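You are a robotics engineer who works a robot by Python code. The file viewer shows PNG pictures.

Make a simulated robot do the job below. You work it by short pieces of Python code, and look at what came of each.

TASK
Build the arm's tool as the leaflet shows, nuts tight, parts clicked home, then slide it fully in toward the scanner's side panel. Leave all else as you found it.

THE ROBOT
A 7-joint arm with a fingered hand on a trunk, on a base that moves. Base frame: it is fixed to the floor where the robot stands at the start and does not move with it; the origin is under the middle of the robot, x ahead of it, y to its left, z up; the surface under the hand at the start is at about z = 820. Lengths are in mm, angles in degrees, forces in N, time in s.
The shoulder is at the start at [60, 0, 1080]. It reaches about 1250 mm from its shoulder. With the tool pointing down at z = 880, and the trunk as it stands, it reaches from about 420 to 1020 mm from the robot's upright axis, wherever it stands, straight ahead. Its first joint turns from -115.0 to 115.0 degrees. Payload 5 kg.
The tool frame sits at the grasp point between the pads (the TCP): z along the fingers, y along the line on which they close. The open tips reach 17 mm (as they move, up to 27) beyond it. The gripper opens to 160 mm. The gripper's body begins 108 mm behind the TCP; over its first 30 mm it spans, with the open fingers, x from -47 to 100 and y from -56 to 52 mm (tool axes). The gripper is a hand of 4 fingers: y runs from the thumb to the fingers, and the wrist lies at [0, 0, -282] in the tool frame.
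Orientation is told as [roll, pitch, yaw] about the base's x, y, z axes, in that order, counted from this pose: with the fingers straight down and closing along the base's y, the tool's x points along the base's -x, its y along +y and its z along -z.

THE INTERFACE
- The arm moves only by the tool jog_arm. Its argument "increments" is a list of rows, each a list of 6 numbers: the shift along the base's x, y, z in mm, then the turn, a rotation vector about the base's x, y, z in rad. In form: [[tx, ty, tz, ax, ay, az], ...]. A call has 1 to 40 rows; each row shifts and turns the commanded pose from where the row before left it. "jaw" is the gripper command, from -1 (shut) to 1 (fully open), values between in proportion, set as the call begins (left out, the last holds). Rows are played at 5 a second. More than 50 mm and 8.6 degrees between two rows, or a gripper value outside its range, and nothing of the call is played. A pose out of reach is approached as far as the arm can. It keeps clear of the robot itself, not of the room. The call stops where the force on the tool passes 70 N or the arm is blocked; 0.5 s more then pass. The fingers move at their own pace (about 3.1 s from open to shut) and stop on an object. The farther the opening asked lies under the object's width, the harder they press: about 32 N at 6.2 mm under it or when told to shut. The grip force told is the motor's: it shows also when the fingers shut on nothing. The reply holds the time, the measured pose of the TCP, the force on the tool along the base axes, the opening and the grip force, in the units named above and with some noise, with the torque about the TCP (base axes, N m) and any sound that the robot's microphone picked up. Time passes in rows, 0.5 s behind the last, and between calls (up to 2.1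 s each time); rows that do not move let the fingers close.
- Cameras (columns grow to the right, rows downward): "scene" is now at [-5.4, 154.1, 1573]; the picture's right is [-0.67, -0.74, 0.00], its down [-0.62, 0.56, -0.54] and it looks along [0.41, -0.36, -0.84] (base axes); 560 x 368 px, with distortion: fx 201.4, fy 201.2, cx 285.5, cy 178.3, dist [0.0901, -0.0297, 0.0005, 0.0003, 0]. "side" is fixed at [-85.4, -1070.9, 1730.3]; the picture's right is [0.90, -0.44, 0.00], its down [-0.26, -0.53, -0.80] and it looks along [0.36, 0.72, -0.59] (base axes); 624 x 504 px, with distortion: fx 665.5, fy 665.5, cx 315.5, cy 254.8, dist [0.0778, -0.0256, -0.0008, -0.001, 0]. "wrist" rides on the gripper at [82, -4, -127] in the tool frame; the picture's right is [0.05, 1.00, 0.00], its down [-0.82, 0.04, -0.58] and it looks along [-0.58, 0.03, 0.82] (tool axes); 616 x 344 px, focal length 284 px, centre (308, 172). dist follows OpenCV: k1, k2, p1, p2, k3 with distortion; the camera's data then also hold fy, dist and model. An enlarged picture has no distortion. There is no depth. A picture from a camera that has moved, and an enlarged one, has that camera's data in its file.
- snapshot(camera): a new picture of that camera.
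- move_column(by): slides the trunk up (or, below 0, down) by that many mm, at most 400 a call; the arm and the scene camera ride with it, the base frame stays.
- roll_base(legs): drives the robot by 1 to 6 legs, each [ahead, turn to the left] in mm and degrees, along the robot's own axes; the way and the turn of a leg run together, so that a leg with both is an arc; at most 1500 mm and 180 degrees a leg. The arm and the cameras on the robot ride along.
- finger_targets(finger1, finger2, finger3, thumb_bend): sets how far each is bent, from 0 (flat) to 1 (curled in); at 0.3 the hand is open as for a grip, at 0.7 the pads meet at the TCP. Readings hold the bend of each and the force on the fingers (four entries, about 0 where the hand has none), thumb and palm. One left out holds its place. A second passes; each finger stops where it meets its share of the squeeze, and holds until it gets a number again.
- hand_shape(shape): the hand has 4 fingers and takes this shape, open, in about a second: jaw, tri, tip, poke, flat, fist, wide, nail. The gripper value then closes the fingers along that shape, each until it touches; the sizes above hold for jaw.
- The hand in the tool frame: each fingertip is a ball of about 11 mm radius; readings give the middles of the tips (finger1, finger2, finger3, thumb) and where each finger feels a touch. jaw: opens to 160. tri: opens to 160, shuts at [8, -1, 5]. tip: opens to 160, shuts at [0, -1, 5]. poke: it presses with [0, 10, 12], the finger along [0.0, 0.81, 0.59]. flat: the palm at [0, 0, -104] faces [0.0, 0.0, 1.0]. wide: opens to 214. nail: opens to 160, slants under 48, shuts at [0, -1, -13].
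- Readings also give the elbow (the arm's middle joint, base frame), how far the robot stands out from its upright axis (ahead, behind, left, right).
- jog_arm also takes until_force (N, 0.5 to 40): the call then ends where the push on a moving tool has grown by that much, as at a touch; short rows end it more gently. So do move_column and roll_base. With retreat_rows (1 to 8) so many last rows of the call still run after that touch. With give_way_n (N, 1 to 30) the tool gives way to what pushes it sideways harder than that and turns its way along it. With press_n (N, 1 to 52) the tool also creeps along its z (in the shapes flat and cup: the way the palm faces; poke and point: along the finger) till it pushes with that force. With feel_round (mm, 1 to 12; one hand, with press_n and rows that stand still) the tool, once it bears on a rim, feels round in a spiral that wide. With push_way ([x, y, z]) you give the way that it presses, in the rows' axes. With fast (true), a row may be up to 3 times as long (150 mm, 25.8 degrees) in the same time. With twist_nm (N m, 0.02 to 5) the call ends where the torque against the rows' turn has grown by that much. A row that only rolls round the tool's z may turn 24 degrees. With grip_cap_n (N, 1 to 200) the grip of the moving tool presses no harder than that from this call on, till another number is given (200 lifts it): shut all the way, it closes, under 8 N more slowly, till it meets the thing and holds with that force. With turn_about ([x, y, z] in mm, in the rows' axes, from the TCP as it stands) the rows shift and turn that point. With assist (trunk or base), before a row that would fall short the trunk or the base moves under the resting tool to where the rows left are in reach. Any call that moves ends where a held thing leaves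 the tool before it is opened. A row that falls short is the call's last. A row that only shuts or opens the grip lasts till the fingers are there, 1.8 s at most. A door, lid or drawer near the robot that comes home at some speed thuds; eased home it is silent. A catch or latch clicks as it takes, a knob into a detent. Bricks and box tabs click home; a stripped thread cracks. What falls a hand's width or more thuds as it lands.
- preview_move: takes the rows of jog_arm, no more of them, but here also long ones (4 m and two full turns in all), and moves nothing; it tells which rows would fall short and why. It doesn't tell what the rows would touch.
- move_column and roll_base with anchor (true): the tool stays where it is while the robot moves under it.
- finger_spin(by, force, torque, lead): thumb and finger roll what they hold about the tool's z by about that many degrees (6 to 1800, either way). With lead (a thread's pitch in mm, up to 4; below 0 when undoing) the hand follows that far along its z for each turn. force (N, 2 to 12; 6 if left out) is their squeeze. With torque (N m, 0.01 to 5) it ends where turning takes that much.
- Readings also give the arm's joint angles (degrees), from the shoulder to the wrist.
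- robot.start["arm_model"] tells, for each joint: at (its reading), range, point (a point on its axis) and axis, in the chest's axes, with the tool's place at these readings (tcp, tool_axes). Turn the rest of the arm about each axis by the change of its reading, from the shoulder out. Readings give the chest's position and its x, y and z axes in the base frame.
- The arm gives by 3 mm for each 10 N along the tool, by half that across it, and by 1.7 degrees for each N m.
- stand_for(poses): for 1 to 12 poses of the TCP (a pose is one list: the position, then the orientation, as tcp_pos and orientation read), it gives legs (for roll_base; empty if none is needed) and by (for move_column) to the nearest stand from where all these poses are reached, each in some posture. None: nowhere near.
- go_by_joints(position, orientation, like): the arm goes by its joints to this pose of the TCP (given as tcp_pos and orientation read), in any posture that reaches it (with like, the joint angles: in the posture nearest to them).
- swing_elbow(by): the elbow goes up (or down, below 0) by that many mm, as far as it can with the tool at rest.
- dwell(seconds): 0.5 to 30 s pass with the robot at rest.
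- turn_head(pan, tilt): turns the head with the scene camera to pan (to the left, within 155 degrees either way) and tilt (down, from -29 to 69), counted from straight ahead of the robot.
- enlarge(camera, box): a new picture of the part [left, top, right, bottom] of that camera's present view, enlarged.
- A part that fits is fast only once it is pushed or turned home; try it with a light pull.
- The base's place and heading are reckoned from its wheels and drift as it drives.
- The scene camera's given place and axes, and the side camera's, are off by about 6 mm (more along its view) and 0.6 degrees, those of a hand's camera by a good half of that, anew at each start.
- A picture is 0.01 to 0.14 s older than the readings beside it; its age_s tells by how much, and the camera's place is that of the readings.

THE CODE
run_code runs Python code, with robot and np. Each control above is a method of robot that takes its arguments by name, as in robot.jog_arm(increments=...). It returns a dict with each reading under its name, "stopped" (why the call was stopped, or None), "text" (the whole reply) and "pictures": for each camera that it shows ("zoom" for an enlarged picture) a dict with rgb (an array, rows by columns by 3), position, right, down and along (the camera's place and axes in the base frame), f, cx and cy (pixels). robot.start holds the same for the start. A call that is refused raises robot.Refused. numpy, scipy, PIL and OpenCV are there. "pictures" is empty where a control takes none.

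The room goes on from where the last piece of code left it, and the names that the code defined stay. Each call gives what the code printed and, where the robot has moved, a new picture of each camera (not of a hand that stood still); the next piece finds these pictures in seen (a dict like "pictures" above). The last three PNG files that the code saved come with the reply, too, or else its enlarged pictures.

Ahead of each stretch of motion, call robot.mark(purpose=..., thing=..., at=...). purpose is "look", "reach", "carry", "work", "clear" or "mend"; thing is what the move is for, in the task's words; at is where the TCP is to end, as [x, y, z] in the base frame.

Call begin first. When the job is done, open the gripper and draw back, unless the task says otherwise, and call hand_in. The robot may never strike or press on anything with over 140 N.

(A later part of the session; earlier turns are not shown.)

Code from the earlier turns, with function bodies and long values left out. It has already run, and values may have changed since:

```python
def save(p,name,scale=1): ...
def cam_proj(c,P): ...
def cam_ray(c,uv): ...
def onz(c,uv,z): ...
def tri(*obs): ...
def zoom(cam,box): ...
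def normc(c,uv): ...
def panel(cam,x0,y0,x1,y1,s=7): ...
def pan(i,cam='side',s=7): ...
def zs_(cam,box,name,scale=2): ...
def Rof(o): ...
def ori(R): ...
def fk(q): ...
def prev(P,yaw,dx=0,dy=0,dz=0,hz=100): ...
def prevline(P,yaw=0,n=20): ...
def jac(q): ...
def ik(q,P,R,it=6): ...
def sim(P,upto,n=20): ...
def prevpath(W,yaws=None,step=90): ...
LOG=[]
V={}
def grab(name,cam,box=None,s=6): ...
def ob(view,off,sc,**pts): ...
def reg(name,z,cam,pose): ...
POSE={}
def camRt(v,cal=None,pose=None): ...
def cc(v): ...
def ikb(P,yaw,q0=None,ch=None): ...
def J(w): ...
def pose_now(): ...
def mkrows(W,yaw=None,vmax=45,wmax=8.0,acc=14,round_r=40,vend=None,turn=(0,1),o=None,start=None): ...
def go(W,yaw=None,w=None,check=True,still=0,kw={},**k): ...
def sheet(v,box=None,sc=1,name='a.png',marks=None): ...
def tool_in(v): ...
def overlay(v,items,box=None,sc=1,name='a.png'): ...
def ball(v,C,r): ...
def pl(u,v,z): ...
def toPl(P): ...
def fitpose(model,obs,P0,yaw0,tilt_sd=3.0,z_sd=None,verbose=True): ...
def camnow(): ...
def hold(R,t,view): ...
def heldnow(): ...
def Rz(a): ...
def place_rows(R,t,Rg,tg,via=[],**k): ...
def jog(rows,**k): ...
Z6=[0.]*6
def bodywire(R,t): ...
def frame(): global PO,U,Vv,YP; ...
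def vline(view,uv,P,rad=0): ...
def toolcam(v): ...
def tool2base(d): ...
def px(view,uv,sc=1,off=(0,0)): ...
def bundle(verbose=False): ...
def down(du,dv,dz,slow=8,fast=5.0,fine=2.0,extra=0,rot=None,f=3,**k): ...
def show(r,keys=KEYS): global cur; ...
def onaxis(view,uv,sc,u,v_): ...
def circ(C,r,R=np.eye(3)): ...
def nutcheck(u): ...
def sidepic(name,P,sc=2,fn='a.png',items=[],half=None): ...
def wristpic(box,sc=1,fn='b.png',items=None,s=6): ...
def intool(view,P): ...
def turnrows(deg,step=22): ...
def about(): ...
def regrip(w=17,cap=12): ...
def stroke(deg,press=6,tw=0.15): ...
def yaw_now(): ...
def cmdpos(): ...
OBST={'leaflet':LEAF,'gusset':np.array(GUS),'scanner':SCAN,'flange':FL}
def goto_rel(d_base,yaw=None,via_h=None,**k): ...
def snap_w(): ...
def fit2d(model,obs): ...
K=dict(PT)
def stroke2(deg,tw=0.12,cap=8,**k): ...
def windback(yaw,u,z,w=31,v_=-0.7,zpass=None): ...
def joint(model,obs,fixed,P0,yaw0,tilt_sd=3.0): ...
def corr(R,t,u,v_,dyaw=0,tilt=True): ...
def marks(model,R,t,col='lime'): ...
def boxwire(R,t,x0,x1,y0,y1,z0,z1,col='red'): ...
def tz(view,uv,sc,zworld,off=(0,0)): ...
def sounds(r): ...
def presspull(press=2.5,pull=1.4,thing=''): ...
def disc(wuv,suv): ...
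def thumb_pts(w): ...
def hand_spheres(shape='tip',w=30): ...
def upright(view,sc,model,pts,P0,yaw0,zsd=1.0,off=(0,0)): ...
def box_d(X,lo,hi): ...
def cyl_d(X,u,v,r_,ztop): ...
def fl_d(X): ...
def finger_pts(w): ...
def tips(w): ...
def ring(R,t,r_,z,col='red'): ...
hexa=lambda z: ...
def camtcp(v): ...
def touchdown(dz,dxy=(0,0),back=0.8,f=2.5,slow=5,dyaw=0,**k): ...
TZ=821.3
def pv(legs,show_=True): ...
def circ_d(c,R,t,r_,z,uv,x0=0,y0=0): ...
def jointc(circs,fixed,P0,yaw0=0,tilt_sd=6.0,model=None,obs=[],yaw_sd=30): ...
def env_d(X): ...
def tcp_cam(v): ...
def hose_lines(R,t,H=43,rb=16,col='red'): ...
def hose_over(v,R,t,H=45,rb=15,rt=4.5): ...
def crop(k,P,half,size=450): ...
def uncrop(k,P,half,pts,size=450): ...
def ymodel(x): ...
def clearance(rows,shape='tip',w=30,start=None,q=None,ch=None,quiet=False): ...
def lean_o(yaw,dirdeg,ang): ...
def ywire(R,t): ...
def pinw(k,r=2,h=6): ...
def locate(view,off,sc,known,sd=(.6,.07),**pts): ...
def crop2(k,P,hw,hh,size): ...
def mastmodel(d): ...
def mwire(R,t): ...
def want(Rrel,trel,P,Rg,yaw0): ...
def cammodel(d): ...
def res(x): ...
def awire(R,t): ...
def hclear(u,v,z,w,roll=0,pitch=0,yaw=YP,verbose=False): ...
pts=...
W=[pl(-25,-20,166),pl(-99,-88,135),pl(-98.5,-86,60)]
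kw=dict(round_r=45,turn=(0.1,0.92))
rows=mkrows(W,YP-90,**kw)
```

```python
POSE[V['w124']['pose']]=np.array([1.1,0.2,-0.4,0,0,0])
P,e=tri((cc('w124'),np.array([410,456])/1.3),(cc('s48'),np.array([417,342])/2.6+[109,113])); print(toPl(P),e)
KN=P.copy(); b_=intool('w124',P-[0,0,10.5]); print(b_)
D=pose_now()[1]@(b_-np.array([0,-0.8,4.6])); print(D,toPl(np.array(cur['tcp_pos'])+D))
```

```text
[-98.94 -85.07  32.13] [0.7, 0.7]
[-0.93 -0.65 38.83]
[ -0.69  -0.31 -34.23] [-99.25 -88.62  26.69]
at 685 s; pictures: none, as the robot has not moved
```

```python
G=np.array(cur['tcp_pos'])+D-[0,0,0.8]
robot.mark(purpose='reach',thing='slide knob',at=[float(a) for a in G])
go([G],acc=6,vmax=14)
r=jog([Z6]*3,jaw=-1,grip_cap_n=24); print(r['gripper_width'],r['fingertips'],sounds(r))
def onv(view,uv,v_):
    o,d=cam_ray(cc(view),uv); a=toPl(o); b=toPl(o+d)-a; return a+b*(v_-a[1])/b[1]
v=grab('s49','side',[318,350,448,450],s=6); v['pose']=None; overlay('s49',[],sc=1.4,name='a.png')
```

```text
tcp_pos: [253.7, -196.8, 899.1] | orientation: [0.0, 0.3, -166.9] | force: [-0.4, 0.1, -0.4] | torque: [-0.02, 0.01, 0.01] | grip_force: 0.0 | finger forces: [0.0, 0.1, 0.0, 0.0, 0.1, 0.1] | in plate [-97.32 -86.    26.12]
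tcp_pos: [253.8, -196.8, 898.6] | orientation: [0.1, 0.3, -166.9] | force: [0.0, -0.4, 0.2] | torque: [-0.04, -0.02, 0.04] | grip_force: 23.8 | finger forces: [0.0, 20.9, 0.0, 0.0, 20.7, 0.0] | in plate [-97.3  -85.9   25.62]
  extra: {'mean force': [0.25, 0.11, -0.04], 'touch': [None, [-0.6, 10.8, 6.2], None, [-0.9, -15.2, 3.7]]}
22.2 [[30.4, 99.9, 2.2], [0.4, 19.4, 6.2], [-30.7, 101.1, 2.3], [-0.3, -24.9, 4.3]] []
a.png view s49 off [0, 0] sc 1.4 size (1087, 833)
at 689 s; pictures: scene, wrist, side, a.png
```

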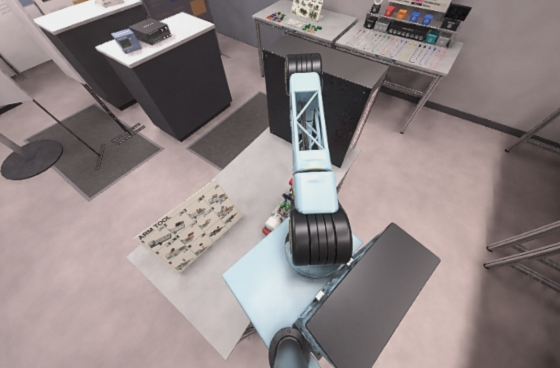

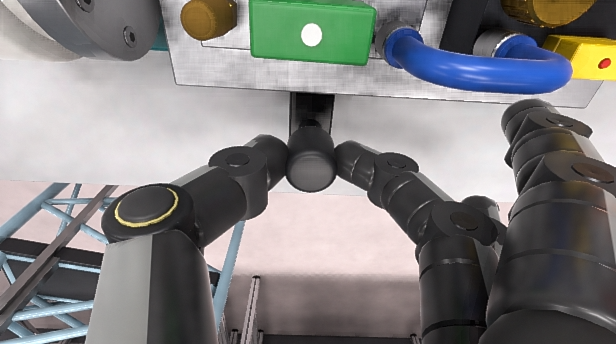

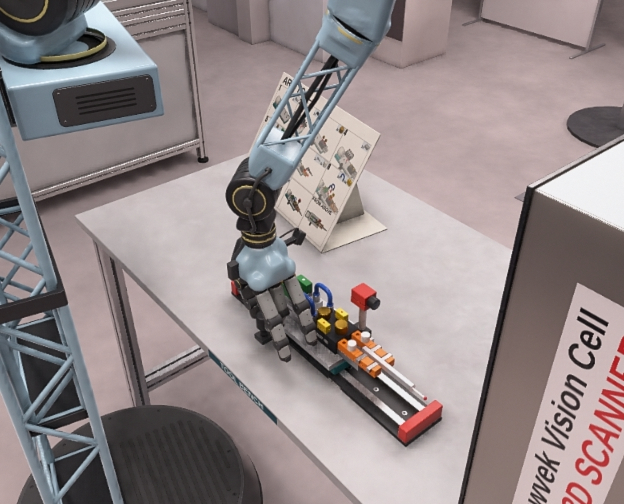

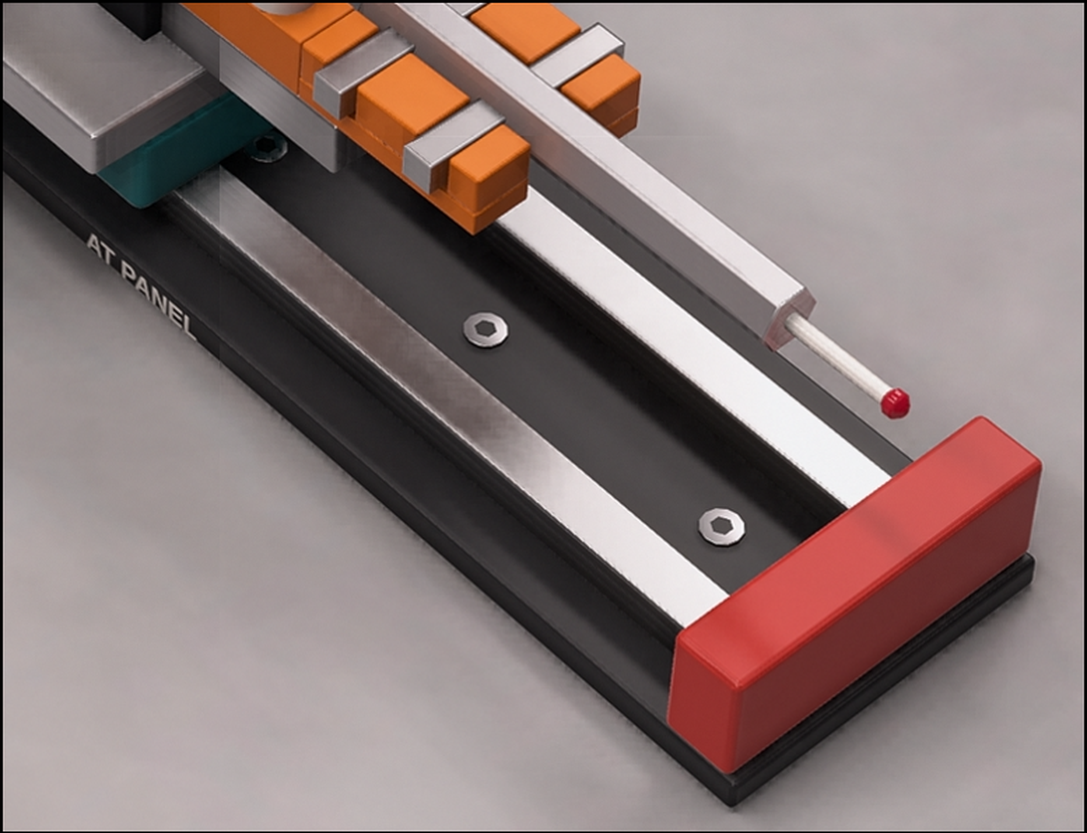

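```python
for v_ in (-42,):
    for nm,uv in [('teal front',(141,209)),('stop rear bottom',(668,722)),('stop rear top',(677,636)),('stop front bottom',(729,773))]:
        print(nm,onv('s49',np.array(uv)/1.4,v_))
c=cc('s49')
a=onz(c,np.array([10,183])/1.4,TZ); b=onz(c,np.array([733,807])/1.4,TZ); print(toPl(a),toPl(b),np.degrees(np.arctan2(*(b-a)[[1,0]])))
c=cc('s30'); a=onz(c,np.array([49,292])/1.05,TZ); b=onz(c,np.array([961,1090])/1.05,TZ); print(toPl(a),toPl(b),np.degrees(np.arctan2(*(b-a)[[1,0]])),YP)
print('probe tip',onv('s49',np.array([896,403])/1.4,0.5))
print('panel u',toPl(np.array([745,-592,900])),toPl(np.array([586,-633,900])))
```

```text
teal front [ 56.45 -42.   -30.58]
stop rear bottom [217.14 -42.   -47.14]
stop rear top [216.82 -42.   -21.05]
stop front bottom [233.96 -42.   -46.56]
[ 17.19 -45.75 -51.68] [237.7  -44.14 -51.68] -76.54737680344472
[-276.27  -43.89  -51.68] [237.57 -44.08 -51.68] -76.98800992928139 -76.96694603918395
probe tip [229.5    0.5   27.25]
panel u [398.5  303.52  27.02] [402.58 139.37  27.02]
at 689 s; pictures: none, as the robot has not moved
```

```python
st=[2,4]+[5]*29+[3.5,2.8,2.2,1.6,1.3,1.2,1.2,1.2,1.2]; print(len(st),sum(st))
p=np.array(cur['tcp_pos'])
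robot.mark(purpose='work',thing='slide knob (slide the tool in toward the panel)',at=[float(a) for a in p+160.5*U])
r=jog([[U[0]*s_,U[1]*s_,0,0,0,0] for s_ in st],until_force=16); print(sounds(r),r['fingertips'],np.array(r['force'])@U,np.array(r['force'])@Vv)
v=grab('s50','side',[318,335,478,460],s=6); v['pose']=None; overlay('s50',[],sc=1.15,name='a.png')
```

```text
40 167.2
tcp_pos: [290.7, -354.4, 898.4] | orientation: [-0.2, 0.2, -166.7] | force: [1.0, 12.0, 2.2] | torque: [0.07, -0.01, -0.04] | grip_force: 24.0 | finger forces: [0.1, 18.0, 0.0, 0.1, 29.4, 0.1] | in plate [ 64.57 -85.49  25.42]
  extra: {'touch': [None, [-1.2, 9.6, 6.8], None, [-1.1, -17.2, 4.8]], 'heard': 'click'}
['heard: click'] [[30.6, 94.6, 4.5], [-0.1, 17.3, 6.2], [-30.4, 94.9, 5.6], [0.4, -27.0, 4.1]] -11.465368408033482 3.680397705149239
a.png view s50 off [0, 0] sc 1.15 size (1098, 855)
at 697 s; pictures: scene, wrist, side, a.png
```

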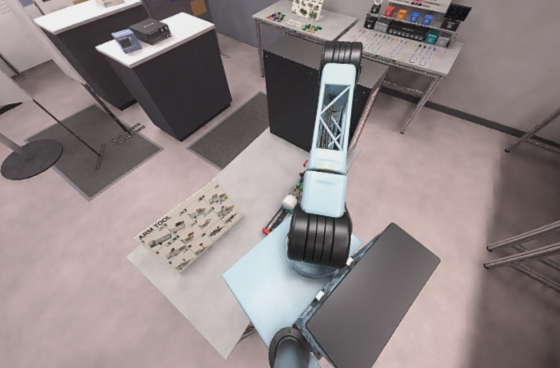

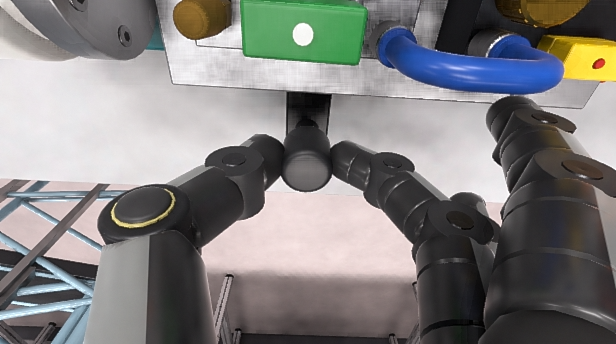

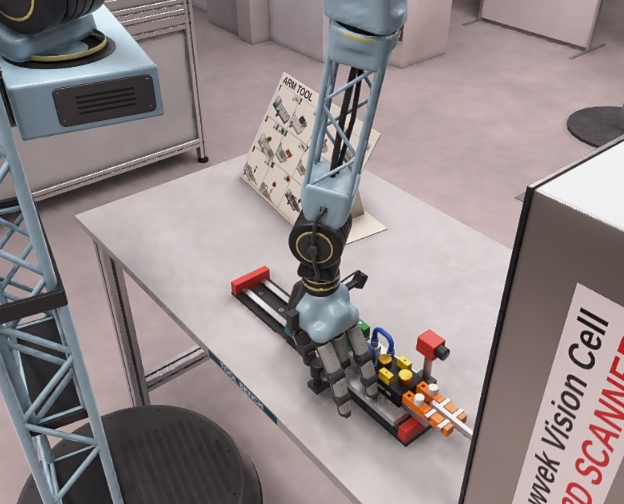

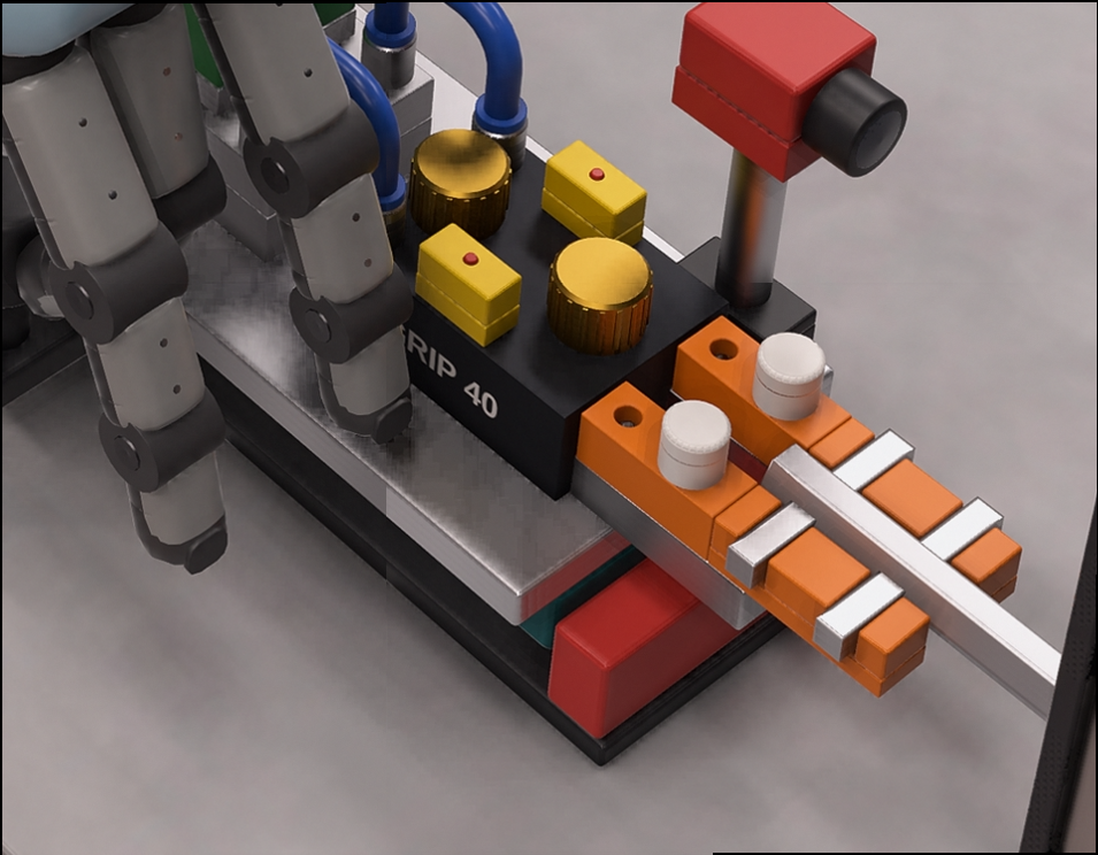

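```python
print('near LED',onv('s50',np.array([470,257])/1.15,-22.17),'was',toPl(K['ledN']))
print('far LED',onv('s50',np.array([597,172])/1.15,21.8))
print('near LED before',onv('s30',np.array([533,440])/1.05,-22.17),'far',onv('s30',np.array([628,386])/1.05,21.8))
print('teal front',onv('s50',np.array([547,648])/1.15,-42),'stop rear',onv('s50',np.array([556,627])/1.15,-42))
print(cur['text'])
sheet('s50',box=[400,450,620,680],sc=4,name='a.png')
```

```text
near LED [161.04 -22.17  47.41] was [  1.15 -22.17  47.85]
far LED [161.    21.8   47.82]
near LED before [  0.82 -22.17  47.72] far [ 0.84 21.8  47.86]
teal front [214.83 -42.   -31.08] stop rear [216.81 -42.   -21.42]
clock: 696.9
tcp_pos: [290.7, -354.4, 898.4]
orientation: [-0.2, 0.2, -166.7]
force: [1.0, 12.0, 2.2]
torque: [0.07, -0.01, -0.04]
gripper_width: 21.3
grip_force: 24.0
shape: tip
bend: [0.27, 0.67, 0.26, 0.63]
finger forces: [0.1, 18.0, 0.0, 0.1, 29.4, 0.1]
fingertips: [[30.6, 94.6, 4.5], [-0.1, 17.3, 6.2], [-30.4, 94.9, 5.6], [0.4, -27.0, 4.1]]
touch: [-, [-1.2, 9.6, 6.8], -, [-1.1, -17.2, 4.8]]
joint angles: [52.0, 66.3, -1.7, 123.2, -12.1, -9.6, 36.0]
elbow: [318.4, -376.5, 1643.4]
joints allow a turn about the tool's z of: [240.0, -300.0]
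trunk travel left (down, up): [-835.0, 155.0]
robot x, y, heading: [-33.0, 1.2, -0.2]
stands out: [435.0, 310.0, 350.0, 468.0]
chest position: [-31.5, 0.4, 1480.5]
chest axes: [[1.0, 0.0001, -0.0001], [-0.0001, 1.0, -0.0005], [0.0001, 0.0005, 1.0]]
head pan, tilt: [-41.9, 57.0]
heard: click
a.png view s50 off [400, 450] sc 4 size (880, 920)
at 697 s; pictures: a.png
```

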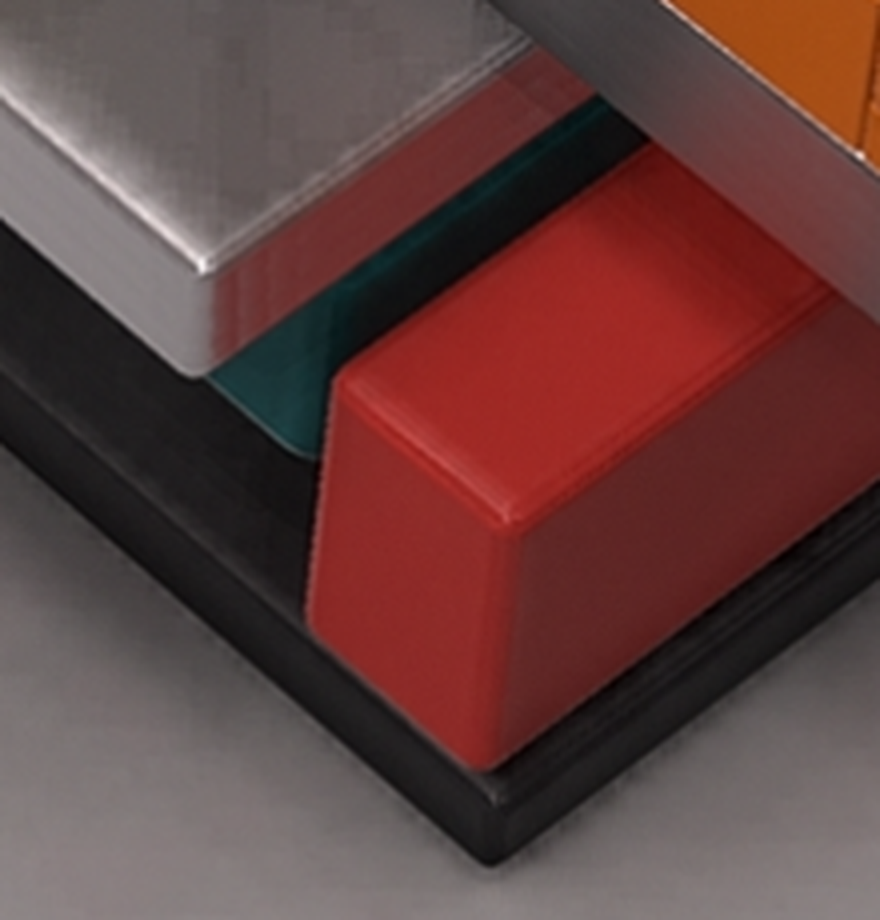

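```python
p=np.array(cur['tcp_pos'])
T=p-45*U+[0,0,200]
robot.mark(purpose='clear',thing='slide knob',at=[float(a) for a in T])
r=jog([[-U[0]*2.5,-U[1]*2.5,0,0,0,0]]*2,jaw=J(50)); print(sounds(r),r['gripper_width'])
p=np.array(cur['tcp_pos'])
W=[p+[0,0,110],T]
rows=mkrows(W,round_r=40); print(robot.preview_move(increments=rows)['text'].split('\n')[0])
go(W,round_r=40); print(sounds(cur))
v=grab('s51','side',[280,270,490,465],s=5); v['pose']=None; overlay('s51',[],sc=1.1,name='a.png')
v=grab('wf','wrist',[150,0,500,140],s=4); v['pose']=None; overlay('wf',[],sc=1,name='b.png')
```

```text
tcp_pos: [287.6, -355.1, 899.0] | orientation: [0.0, 0.3, -166.8] | force: [-0.3, 0.9, 0.6] | torque: [0.0, 0.0, 0.02] | grip_force: 0.0 | finger forces: [0.0, 0.0, 0.0, 0.0, 0.6, 0.1] | in plate [ 64.55 -88.67  26.02]
  extra: {'touch': [None, None, None, [1.0, -17.6, 4.0]]}
[] 26.6
every row is in reach
tcp_pos: [284.3, -309.8, 1098.2] | orientation: [0.1, 0.3, -166.8] | force: [-0.7, 0.4, -0.1] | torque: [-0.04, -0.01, 0.02] | grip_force: 0.1 | finger forces: [0.0, 0.0, 0.0, 0.0, 0.0, 0.1] | in plate [ 19.67 -81.67 225.22]
[]
a.png view s51 off [0, 0] sc 1.1 size (1150, 1063)
b.png view wf off [0, 0] sc 1 size (1400, 560)
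at 700 s; pictures: scene, wrist, side, a.png, b.png
```

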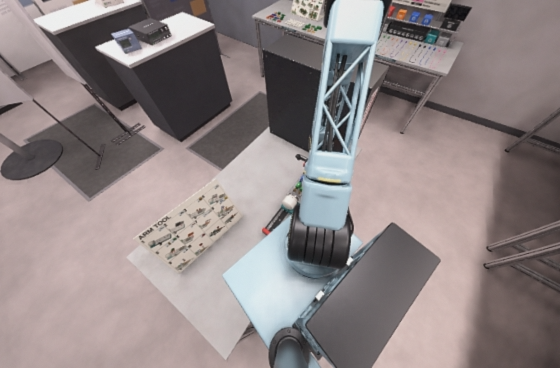

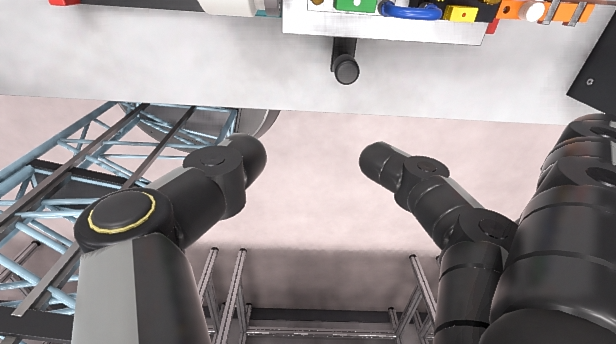

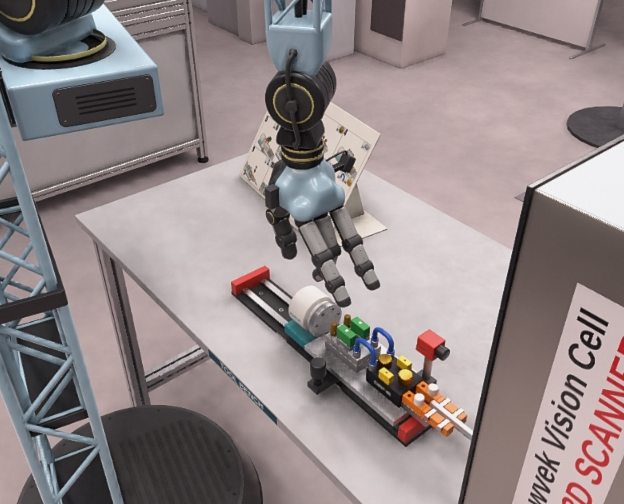

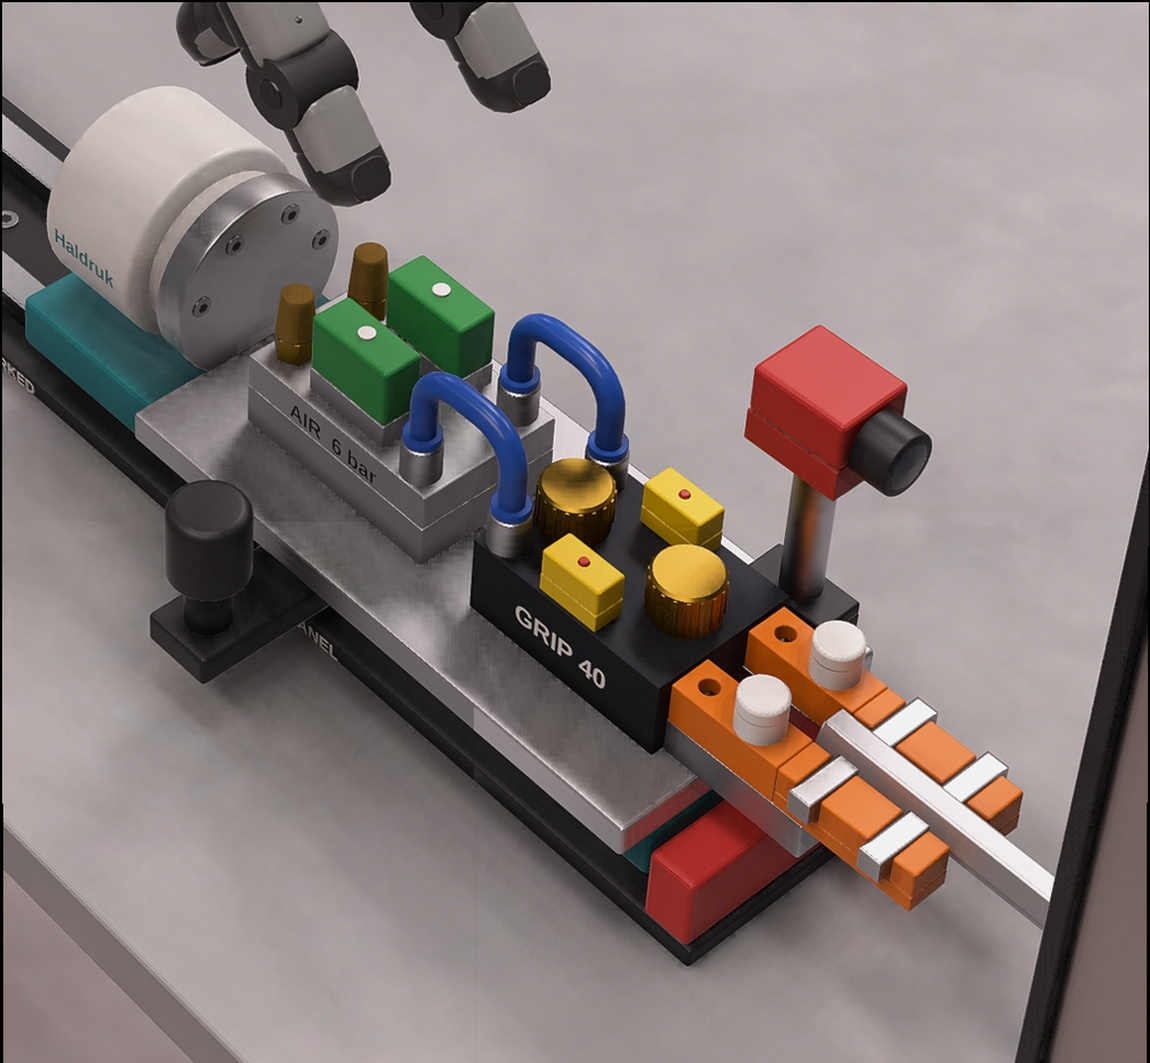

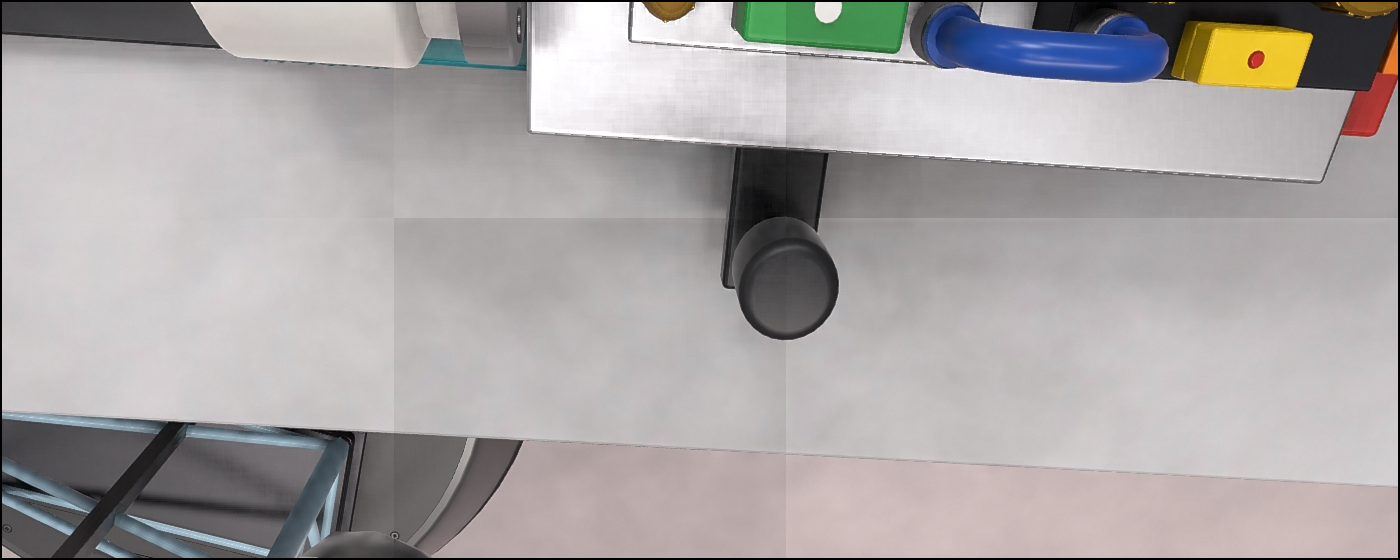

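```python
print('near LED',onv('s51',np.array([584,560])/1.1,-22.17),'far',onv('s51',np.array([684,492])/1.1,21.8))
it=awire(Rz(YP),pl(33.2+160.1,44,0.2))
b=sidepic('s52',pl(193,44,55),sc=2.2,half=(190,210),items=it)
v=grab('c6','scene',[110,120,350,360],s=4); v['pose']=None
overlay('c6',[(np.array([[604,460,1087],[641,42,1086],[498,33,822],[457,448,822],[604,460,1087]],float),'red')],sc=1.1,name='b.png')
print(cur['gripper_width'],[ (r_['clock'],r_['heard']) for r_ in LOG if r_.get('heard') and r_['clock']>640])
```

```text
near LED [161.18 -22.17  47.78] far [160.63  21.8   47.91]
a.png view s52 off [80, 49] sc 2.2 size (836, 924)
b.png view c6 off [0, 0] sc 1.1 size (1014, 1010)
49.5 [(651.6, 'snap, pop'), (675.5, 'snap'), (696.9, 'click')]
at 700 s; pictures: a.png, b.png
```

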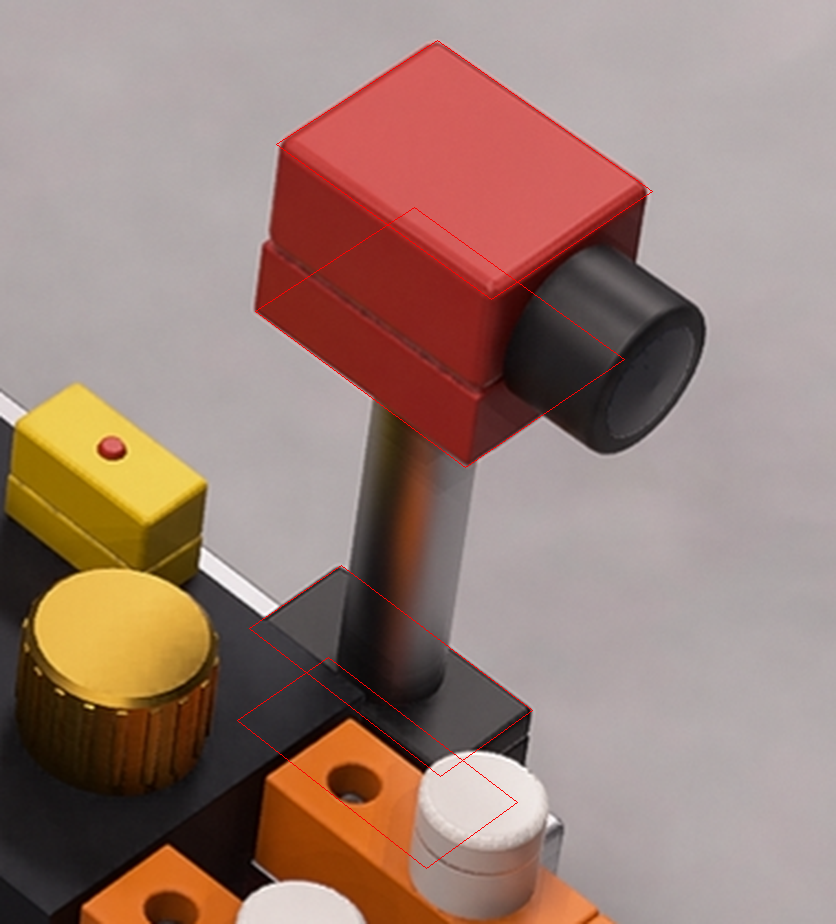

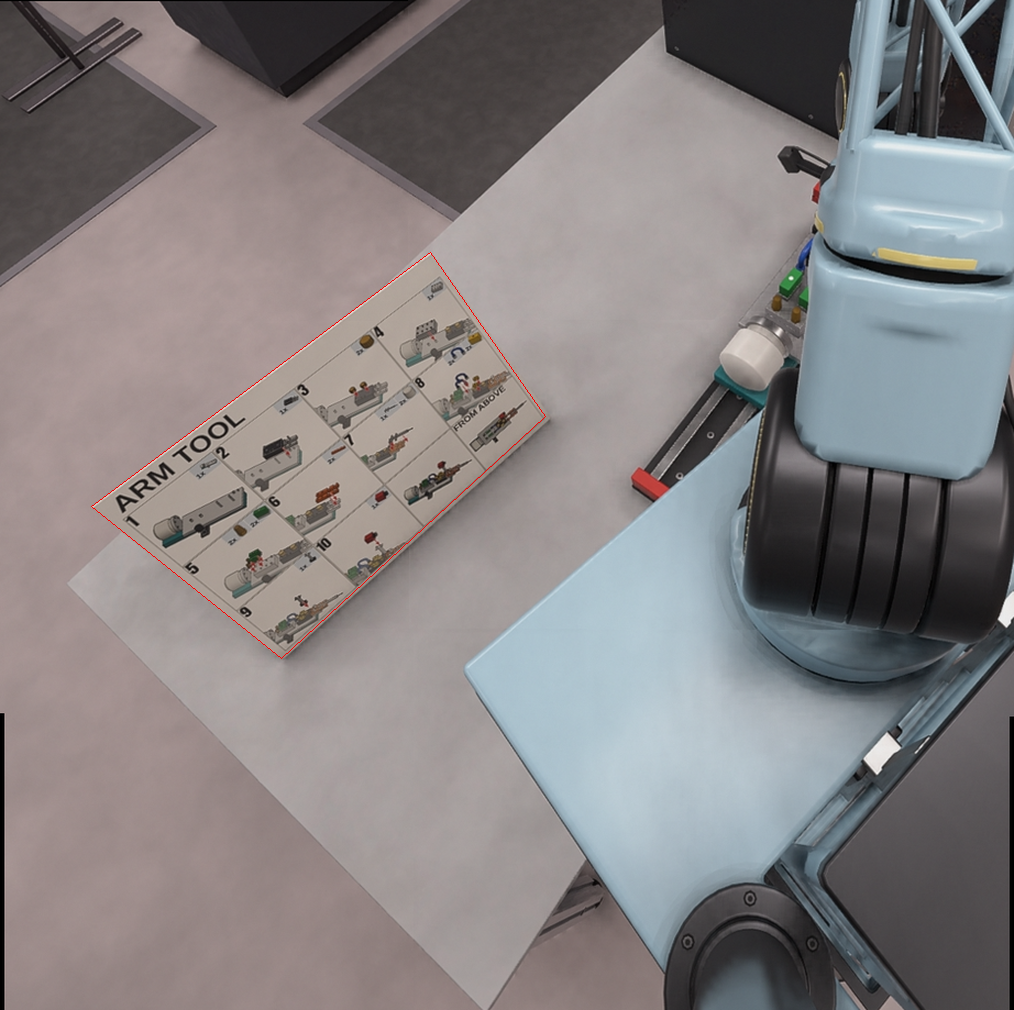

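Request:
hand_in()

```text
Handed in.
```

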